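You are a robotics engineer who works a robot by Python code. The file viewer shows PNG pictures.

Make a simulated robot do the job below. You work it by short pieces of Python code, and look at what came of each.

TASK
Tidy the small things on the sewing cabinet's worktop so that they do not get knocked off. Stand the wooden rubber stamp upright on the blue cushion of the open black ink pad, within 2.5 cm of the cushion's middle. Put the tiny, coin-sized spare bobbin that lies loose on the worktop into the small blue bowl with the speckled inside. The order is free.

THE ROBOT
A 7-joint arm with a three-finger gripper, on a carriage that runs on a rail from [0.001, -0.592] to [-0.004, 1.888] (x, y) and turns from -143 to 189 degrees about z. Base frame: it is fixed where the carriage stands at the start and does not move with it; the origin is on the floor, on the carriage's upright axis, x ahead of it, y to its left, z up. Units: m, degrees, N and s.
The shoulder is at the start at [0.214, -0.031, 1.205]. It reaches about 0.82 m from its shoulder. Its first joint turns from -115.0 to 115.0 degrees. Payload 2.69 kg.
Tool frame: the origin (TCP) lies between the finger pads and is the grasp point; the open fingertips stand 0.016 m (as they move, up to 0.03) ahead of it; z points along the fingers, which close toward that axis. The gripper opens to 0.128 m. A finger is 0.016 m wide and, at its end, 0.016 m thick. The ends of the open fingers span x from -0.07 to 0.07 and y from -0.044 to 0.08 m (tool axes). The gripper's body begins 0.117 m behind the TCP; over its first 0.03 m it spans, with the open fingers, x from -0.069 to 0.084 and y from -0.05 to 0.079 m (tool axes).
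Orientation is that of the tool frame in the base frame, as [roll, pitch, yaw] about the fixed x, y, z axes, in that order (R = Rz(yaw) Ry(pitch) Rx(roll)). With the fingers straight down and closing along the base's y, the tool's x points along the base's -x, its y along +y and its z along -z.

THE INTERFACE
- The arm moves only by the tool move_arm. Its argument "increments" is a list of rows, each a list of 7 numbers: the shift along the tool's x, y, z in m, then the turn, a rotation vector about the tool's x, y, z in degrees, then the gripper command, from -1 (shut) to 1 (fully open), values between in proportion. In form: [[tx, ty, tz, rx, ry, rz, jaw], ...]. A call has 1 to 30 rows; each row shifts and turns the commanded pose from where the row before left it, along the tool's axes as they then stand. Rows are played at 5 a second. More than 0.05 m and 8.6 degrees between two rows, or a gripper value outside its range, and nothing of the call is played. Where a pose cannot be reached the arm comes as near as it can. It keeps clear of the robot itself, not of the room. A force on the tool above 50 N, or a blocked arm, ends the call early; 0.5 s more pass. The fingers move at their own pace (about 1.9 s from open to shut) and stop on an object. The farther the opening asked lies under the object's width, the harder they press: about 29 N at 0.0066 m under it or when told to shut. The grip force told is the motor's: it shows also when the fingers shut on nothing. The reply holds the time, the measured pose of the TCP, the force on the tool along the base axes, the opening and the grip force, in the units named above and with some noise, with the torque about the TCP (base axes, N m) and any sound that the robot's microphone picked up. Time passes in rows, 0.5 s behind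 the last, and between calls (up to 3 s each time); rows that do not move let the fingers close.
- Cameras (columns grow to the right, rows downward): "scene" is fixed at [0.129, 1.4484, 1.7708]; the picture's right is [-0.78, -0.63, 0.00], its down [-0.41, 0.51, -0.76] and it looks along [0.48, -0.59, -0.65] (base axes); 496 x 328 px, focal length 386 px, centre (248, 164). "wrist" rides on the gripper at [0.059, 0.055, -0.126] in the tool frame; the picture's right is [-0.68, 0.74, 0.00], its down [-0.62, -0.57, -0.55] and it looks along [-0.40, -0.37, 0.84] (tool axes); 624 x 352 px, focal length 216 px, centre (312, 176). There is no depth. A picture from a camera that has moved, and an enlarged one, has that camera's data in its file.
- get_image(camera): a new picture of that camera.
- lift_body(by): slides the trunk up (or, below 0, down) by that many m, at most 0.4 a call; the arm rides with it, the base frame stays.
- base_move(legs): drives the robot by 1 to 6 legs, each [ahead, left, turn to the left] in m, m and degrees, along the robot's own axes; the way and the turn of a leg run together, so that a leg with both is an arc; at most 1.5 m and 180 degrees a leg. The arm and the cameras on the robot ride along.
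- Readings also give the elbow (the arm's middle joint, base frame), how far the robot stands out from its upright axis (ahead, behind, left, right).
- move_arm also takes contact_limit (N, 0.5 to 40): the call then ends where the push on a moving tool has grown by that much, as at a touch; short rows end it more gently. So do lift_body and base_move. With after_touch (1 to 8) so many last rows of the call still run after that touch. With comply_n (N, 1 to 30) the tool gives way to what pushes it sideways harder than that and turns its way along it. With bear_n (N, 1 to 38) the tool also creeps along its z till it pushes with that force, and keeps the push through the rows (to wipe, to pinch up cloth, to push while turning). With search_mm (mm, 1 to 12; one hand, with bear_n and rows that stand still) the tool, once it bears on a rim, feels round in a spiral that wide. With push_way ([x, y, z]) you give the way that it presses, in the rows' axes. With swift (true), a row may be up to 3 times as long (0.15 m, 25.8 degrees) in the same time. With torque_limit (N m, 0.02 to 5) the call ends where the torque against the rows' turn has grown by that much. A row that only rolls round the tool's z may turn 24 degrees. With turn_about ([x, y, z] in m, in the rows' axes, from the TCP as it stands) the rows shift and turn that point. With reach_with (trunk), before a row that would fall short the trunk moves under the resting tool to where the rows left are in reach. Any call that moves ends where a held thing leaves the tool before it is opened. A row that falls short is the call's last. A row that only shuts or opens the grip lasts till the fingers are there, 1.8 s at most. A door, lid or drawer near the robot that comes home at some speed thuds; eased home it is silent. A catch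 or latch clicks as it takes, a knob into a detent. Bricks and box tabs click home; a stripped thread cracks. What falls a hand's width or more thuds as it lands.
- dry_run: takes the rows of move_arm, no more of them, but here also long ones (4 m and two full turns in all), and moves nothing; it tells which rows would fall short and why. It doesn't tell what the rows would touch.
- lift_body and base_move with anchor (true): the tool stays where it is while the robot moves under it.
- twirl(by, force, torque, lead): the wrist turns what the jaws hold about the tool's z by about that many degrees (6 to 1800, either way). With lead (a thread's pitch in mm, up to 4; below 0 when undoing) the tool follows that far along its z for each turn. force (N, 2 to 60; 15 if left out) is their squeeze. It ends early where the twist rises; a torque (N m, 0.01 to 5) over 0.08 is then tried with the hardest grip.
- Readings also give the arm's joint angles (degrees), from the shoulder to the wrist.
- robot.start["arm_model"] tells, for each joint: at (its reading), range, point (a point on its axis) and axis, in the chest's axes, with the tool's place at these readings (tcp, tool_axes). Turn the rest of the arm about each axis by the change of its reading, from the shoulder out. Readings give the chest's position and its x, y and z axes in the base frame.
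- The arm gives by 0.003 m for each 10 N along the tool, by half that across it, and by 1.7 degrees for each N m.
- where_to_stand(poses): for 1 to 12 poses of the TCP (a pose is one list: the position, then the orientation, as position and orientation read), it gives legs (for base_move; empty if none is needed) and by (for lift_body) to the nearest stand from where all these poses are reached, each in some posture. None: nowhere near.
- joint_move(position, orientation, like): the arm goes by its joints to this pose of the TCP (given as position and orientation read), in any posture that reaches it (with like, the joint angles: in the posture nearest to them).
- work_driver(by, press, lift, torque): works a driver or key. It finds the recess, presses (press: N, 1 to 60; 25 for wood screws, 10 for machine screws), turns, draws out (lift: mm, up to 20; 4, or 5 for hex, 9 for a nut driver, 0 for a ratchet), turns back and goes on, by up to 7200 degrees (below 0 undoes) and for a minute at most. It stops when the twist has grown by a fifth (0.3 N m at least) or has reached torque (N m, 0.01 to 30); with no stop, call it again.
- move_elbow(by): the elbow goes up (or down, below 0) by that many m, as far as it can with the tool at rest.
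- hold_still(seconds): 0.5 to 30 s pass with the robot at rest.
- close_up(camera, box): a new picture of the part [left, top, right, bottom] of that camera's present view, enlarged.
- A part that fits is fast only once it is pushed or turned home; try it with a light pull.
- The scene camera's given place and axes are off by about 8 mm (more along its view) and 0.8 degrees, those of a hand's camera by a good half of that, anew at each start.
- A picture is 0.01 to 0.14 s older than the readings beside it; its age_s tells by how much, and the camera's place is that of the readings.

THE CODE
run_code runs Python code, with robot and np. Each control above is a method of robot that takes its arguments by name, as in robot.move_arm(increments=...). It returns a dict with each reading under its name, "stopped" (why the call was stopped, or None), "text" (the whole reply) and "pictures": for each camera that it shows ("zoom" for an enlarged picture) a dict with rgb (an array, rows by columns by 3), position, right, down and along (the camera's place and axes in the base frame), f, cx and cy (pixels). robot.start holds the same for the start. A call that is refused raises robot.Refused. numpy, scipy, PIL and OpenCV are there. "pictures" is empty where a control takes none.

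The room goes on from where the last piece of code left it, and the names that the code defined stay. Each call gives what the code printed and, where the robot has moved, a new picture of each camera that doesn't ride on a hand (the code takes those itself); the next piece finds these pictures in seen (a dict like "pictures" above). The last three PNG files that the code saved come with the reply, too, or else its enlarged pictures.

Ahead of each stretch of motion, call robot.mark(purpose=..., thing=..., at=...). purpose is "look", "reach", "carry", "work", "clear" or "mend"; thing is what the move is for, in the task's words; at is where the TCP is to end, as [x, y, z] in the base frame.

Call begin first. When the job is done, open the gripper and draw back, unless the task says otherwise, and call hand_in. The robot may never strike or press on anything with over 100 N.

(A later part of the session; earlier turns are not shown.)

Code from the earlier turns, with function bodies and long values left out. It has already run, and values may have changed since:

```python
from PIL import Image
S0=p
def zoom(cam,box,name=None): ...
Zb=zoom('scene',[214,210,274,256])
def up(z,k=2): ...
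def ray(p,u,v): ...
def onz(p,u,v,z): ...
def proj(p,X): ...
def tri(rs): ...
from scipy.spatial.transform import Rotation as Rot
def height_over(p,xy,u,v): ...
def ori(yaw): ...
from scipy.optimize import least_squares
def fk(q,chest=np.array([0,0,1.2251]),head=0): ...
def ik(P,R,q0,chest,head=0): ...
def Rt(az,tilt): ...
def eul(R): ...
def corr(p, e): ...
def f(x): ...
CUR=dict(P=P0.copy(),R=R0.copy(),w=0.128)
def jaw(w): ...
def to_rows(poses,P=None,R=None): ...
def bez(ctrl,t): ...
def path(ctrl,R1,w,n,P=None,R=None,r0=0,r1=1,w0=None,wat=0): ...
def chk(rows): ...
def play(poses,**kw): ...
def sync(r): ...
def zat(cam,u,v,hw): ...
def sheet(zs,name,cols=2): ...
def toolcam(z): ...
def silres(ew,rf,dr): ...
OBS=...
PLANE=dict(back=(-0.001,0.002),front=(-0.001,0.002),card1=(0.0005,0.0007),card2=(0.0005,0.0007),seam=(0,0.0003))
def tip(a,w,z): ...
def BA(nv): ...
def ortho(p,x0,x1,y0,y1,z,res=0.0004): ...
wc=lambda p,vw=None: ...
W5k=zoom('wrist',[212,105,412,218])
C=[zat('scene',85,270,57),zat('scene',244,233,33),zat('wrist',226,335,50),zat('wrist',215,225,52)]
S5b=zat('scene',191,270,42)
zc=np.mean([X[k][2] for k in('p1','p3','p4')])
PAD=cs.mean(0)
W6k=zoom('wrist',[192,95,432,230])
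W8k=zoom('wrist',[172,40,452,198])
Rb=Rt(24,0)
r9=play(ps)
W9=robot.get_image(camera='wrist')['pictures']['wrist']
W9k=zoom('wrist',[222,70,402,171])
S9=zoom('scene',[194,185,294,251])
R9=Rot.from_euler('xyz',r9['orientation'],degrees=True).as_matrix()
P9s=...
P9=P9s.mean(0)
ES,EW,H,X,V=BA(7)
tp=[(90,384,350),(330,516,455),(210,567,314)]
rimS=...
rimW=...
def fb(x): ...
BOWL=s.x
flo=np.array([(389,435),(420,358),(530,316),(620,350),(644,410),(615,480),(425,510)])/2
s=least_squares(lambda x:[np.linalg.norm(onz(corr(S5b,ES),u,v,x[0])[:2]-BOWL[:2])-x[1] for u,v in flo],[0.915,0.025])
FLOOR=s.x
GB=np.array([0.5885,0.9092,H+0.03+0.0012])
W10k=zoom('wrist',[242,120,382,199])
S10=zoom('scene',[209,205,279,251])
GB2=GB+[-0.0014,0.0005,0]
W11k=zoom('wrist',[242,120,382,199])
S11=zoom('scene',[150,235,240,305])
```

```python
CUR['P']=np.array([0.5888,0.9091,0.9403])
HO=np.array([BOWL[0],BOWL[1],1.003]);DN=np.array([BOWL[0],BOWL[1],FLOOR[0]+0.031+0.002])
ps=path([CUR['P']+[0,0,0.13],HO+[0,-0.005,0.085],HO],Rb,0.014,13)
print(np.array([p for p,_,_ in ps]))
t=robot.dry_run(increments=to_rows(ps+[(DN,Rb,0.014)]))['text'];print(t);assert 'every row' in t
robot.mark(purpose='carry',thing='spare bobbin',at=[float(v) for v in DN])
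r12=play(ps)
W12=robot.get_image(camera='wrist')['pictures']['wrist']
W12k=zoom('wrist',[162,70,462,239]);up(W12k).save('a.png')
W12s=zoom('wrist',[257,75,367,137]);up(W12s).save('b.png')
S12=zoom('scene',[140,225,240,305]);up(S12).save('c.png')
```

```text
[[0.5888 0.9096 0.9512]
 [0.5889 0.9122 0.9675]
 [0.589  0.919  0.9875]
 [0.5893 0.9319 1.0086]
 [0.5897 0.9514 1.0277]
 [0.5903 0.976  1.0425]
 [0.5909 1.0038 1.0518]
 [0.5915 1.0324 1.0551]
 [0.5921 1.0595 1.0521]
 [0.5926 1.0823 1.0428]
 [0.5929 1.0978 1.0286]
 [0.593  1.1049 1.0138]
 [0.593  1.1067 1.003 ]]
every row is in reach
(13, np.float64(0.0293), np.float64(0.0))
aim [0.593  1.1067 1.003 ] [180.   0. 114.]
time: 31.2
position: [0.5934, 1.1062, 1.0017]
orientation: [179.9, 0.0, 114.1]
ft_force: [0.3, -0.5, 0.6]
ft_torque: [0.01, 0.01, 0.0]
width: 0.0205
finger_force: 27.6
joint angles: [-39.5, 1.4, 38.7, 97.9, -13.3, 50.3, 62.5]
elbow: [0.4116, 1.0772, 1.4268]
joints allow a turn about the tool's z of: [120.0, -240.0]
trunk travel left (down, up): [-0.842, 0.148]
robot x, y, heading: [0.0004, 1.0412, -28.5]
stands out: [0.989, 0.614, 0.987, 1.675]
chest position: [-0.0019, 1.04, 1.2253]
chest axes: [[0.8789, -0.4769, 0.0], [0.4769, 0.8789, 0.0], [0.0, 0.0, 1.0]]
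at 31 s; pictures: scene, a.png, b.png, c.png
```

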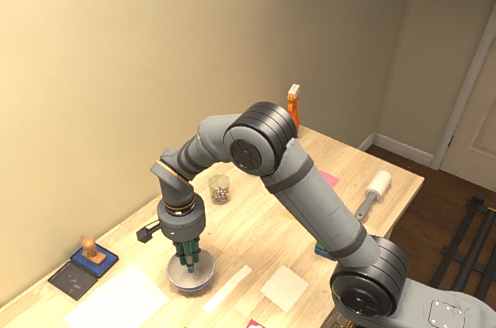

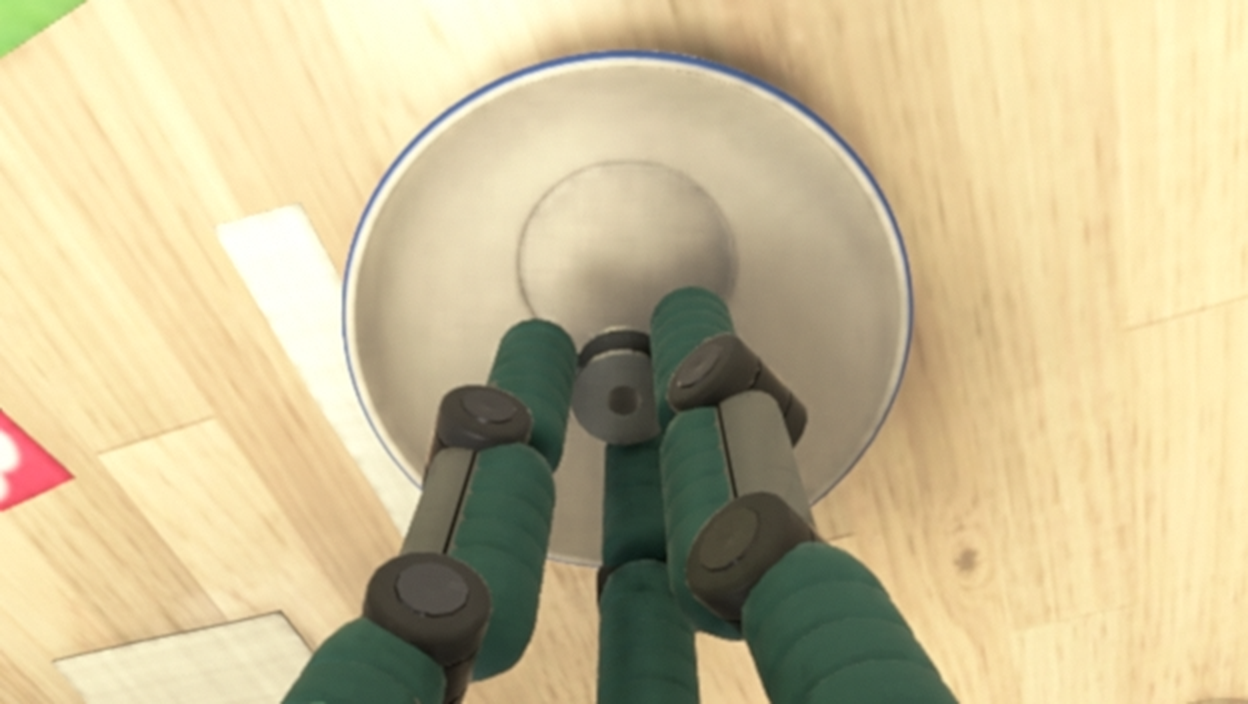

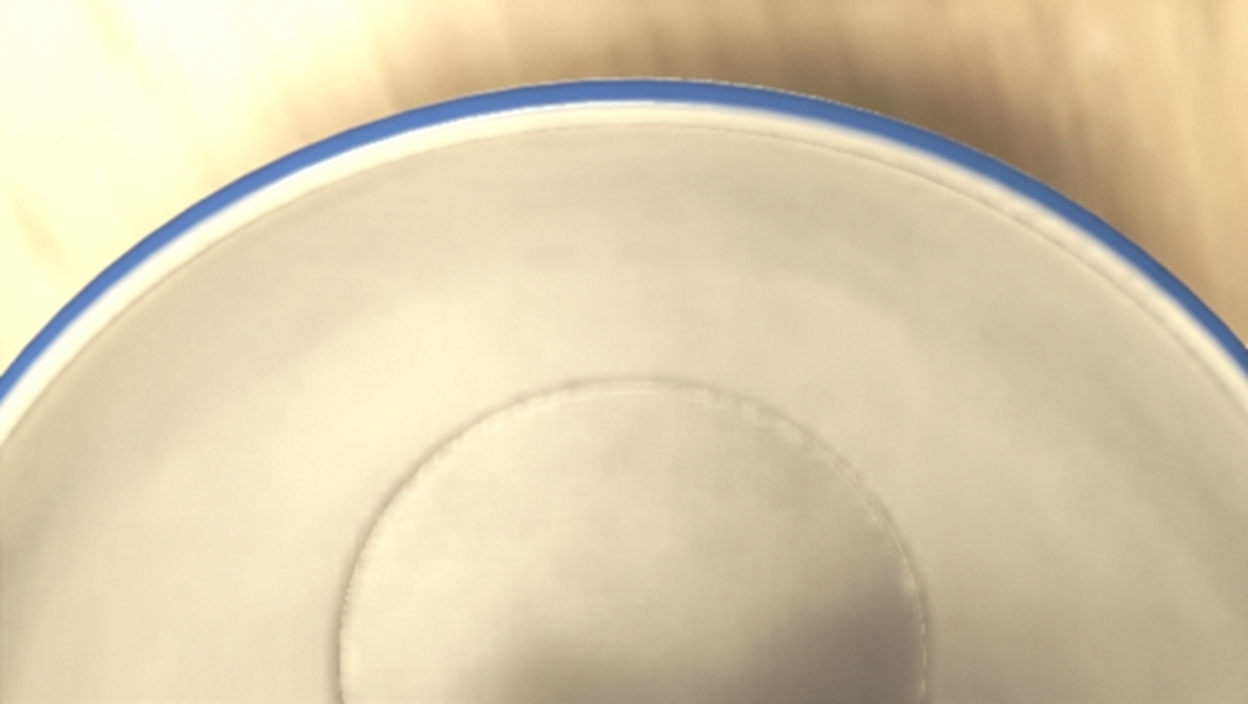

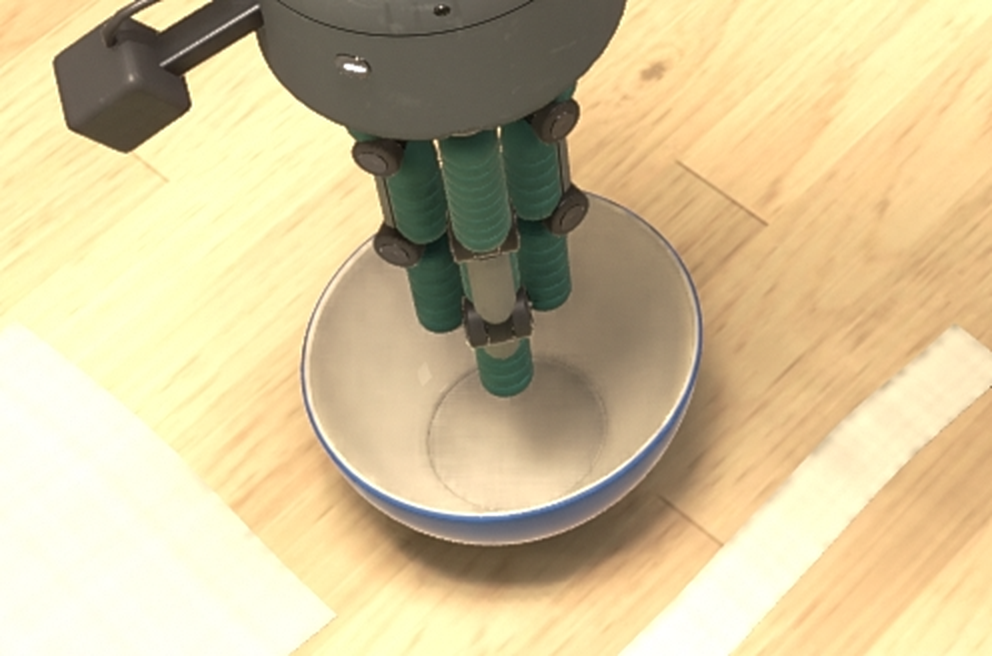

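```python
fl=[(517,262),(550,190),(627,160),(700,185),(739,258),(530,310)]
s=least_squares(lambda x:[np.linalg.norm(onz(corr(S5b,ES),u,v,x[2])[:2]-x[:2])-x[3] for u,v in flo]+[np.linalg.norm(onz(wc(W12k),u/2,v/2,x[2])[:2]-x[:2])-x[3] for u,v in fl],[0.593,1.106,0.918,0.027]);print(s.x,np.abs(s.fun).max())
DN=np.array([BOWL[0],BOWL[1],(s.x[2]+FLOOR[0])/2+0.031+0.0005]);print(DN)
robot.mark(purpose='carry',thing='spare bobbin',at=[float(v) for v in DN])
r13=play([(CUR['P']+(DN-CUR['P'])*k,Rb,0.014) for k in (0.3,0.6,0.85,0.93,0.97,1.0)],contact_limit=3)
W13k=zoom('wrist',[192,95,432,230]);up(W13k).save('a.png')
S13=zoom('scene',[140,225,240,305]);up(S13).save('b.png')
```

```text
[0.5939 1.1061 0.9168 0.0275] 0.000871640871796437
[0.593  1.1067 0.9491]
(6, np.float64(0.0162), np.float64(0.0))
aim [0.593  1.1067 0.9491] [180.   0. 114.]
time: 34.1
position: [0.5918, 1.1058, 0.9487]
orientation: [179.9, 0.0, 114.1]
ft_force: [-0.2, 0.4, -0.2]
ft_torque: [-0.03, 0.0, 0.0]
width: 0.0205
finger_force: 27.8
joint angles: [-39.8, 1.9, 45.9, 99.4, -10.5, 40.0, 65.3]
elbow: [0.4312, 1.0805, 1.4022]
joints allow a turn about the tool's z of: [120.0, -240.0]
trunk travel left (down, up): [-0.842, 0.148]
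robot x, y, heading: [0.0004, 1.0411, -28.5]
stands out: [0.989, 0.614, 0.987, 1.675]
chest position: [-0.002, 1.0399, 1.2253]
chest axes: [[0.8789, -0.4769, 0.0], [0.4769, 0.8789, 0.0], [0.0, 0.0, 1.0]]
at 34 s; pictures: scene, a.png, b.png
```

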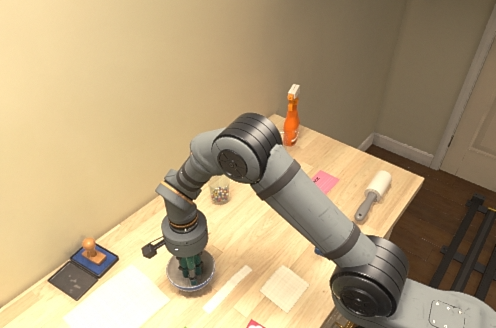

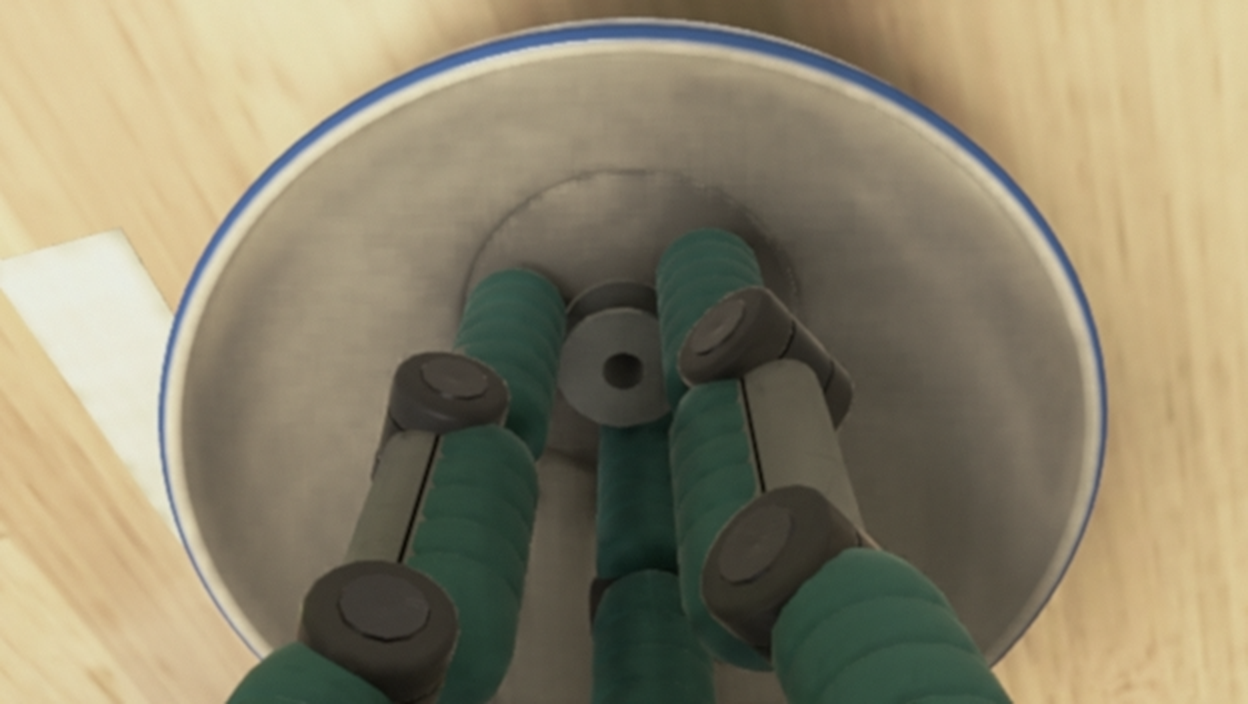

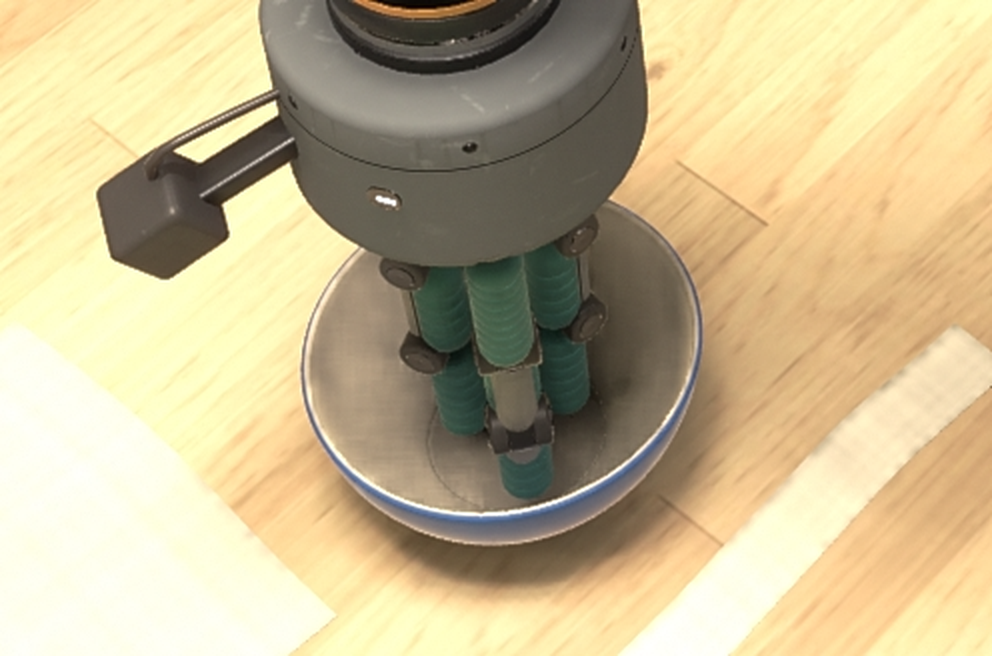

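```python
END=DN+[-0.03,-0.01,0.17]
robot.mark(purpose='clear',thing='spare bobbin',at=[float(v) for v in END])
ps=[(DN,Rb,0.027),(DN,Rb,0.027)]+path([DN+[0,0,0.12],END],Rb,0.128,9,w0=0.027,wat=0.5)
r14=play(ps)
W14=zoom('wrist',[202,30,422,154]);up(W14).save('a.png')
S14=zoom('scene',[40,205,240,328]);up(S14).save('b.png')
S14p=zoom('scene',[55,225,135,285]);up(S14p).save('c.png')
```

```text
(11, np.float64(0.0257), np.float64(0.0))
aim [0.563  1.0967 1.1191] [180.   0. 114.]
time: 37.0
position: [0.5608, 1.0972, 1.1176]
orientation: [179.5, 0.3, 114.1]
ft_force: [-0.4, 0.0, 0.2]
ft_torque: [-0.02, -0.02, -0.03]
width: 0.1281
finger_force: 0.0
joint angles: [-38.0, -0.2, 21.4, 97.5, -19.9, 71.2, 56.0]
elbow: [0.3402, 1.0614, 1.4819]
joints allow a turn about the tool's z of: [130.0, -230.0]
trunk travel left (down, up): [-0.842, 0.148]
robot x, y, heading: [0.0004, 1.0411, -28.5]
stands out: [0.989, 0.614, 0.987, 1.675]
chest position: [-0.0018, 1.0399, 1.2253]
chest axes: [[0.8789, -0.4769, -0.0001], [0.4769, 0.8789, 0.0], [0.0001, 0.0, 1.0]]
at 37 s; pictures: scene, a.png, b.png, c.png
```

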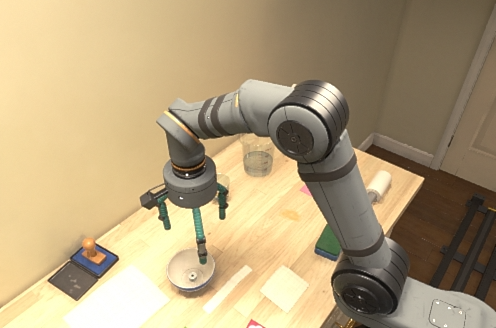

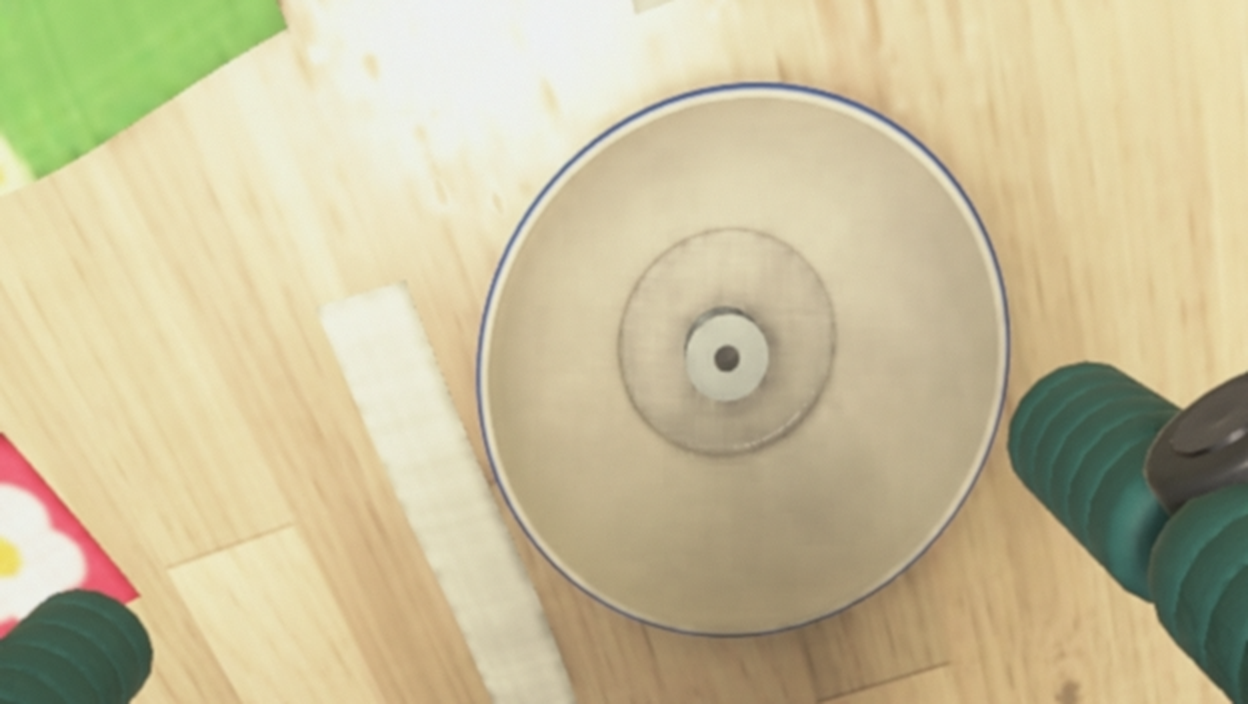

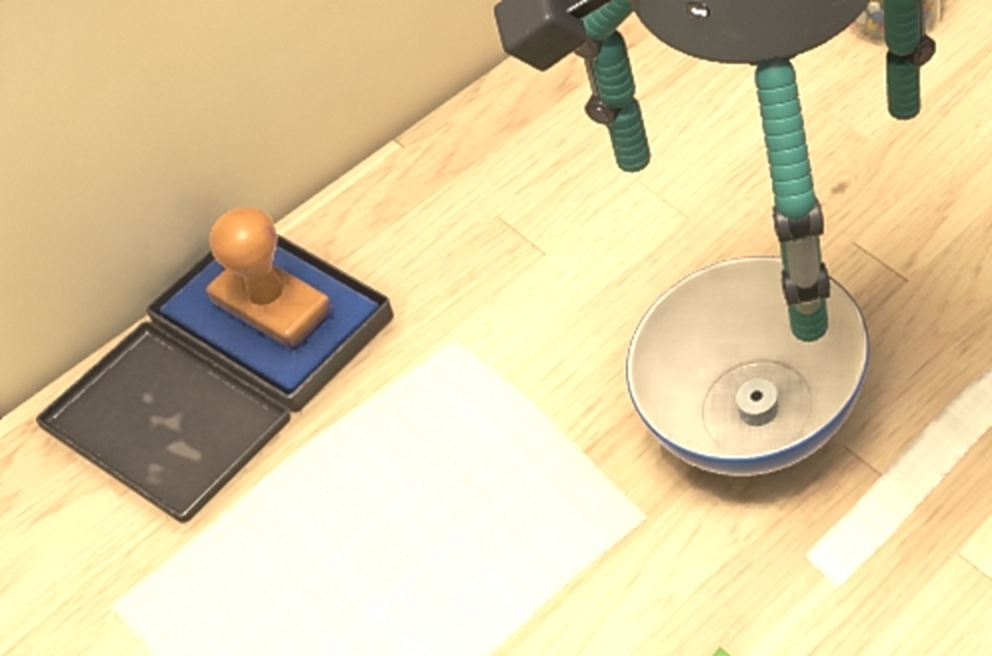

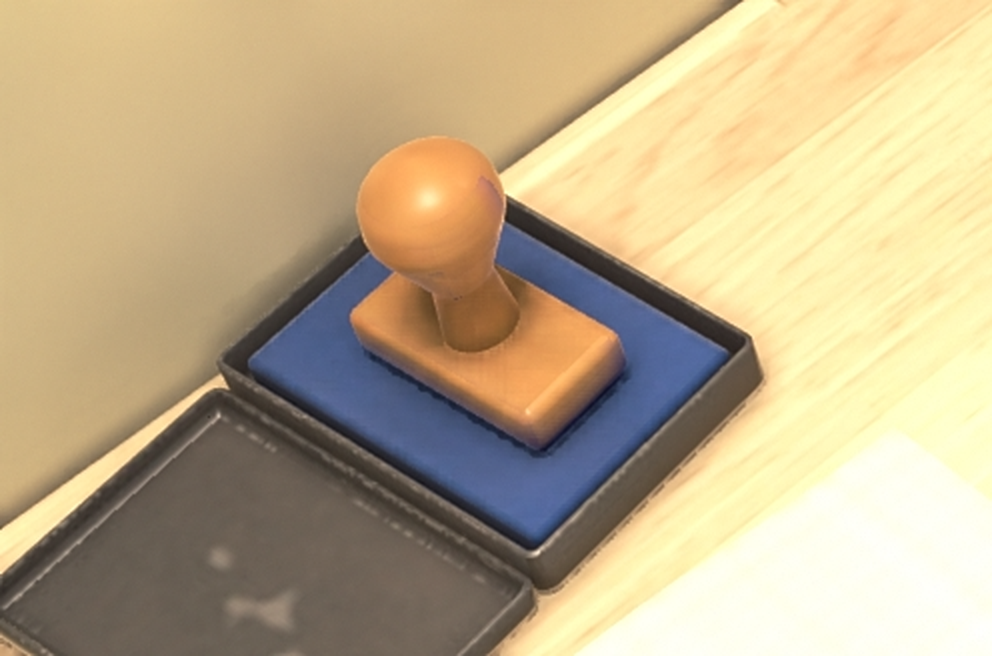

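```python
z=corr(S14p,ES)
n=onz(z,480/2,318/2,zc+0.0175);k=onz(z,431/2,207/2,zc+0.0595);print(n,k,PAD,np.linalg.norm((n-PAD)[:2]))
Wf=robot.get_image(camera='wrist')['pictures']['wrist'];up(Wf).save('a.png')
Sf=robot.get_image(camera='scene')['pictures']['scene']
Image.fromarray(np.hstack([S0['rgb'],Sf['rgb']])).resize((1488,492),Image.LANCZOS).save('b.png')
```

```text
[0.8319 1.2316 0.9398] [0.8325 1.2318 0.9818] [0.8348 1.2318 0.9223] 0.0028737180650727856
at 37 s; pictures: a.png, b.png
```

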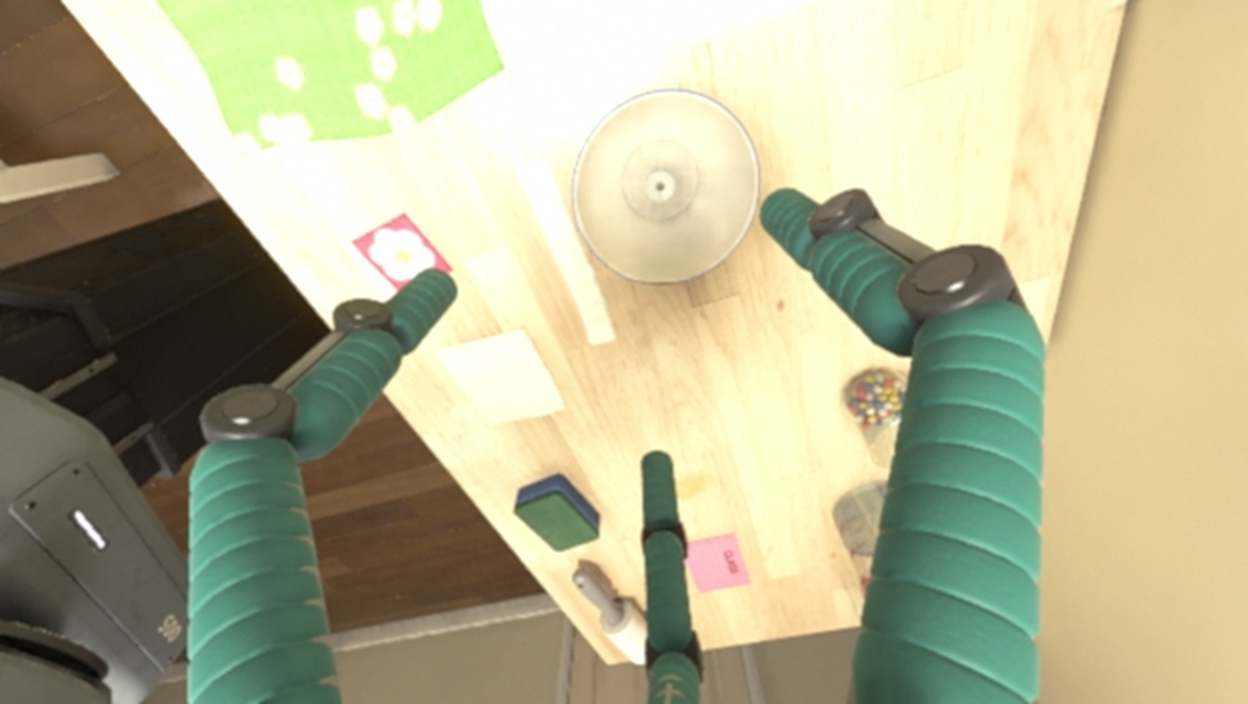

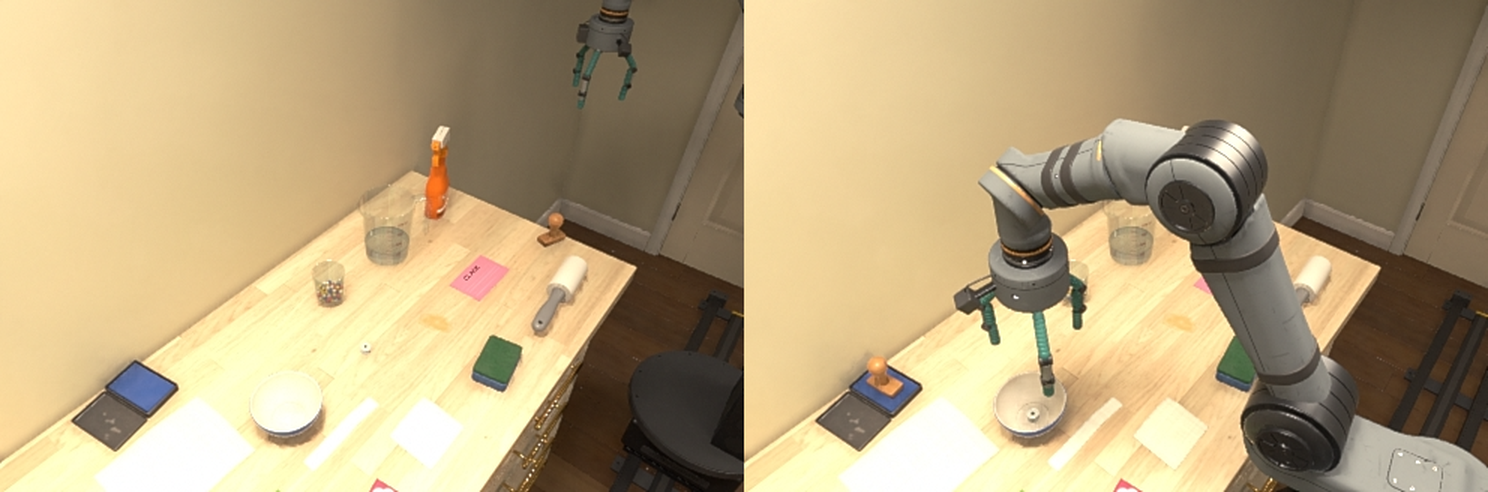

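Request:
hand_in()

```text
Handed in.
```

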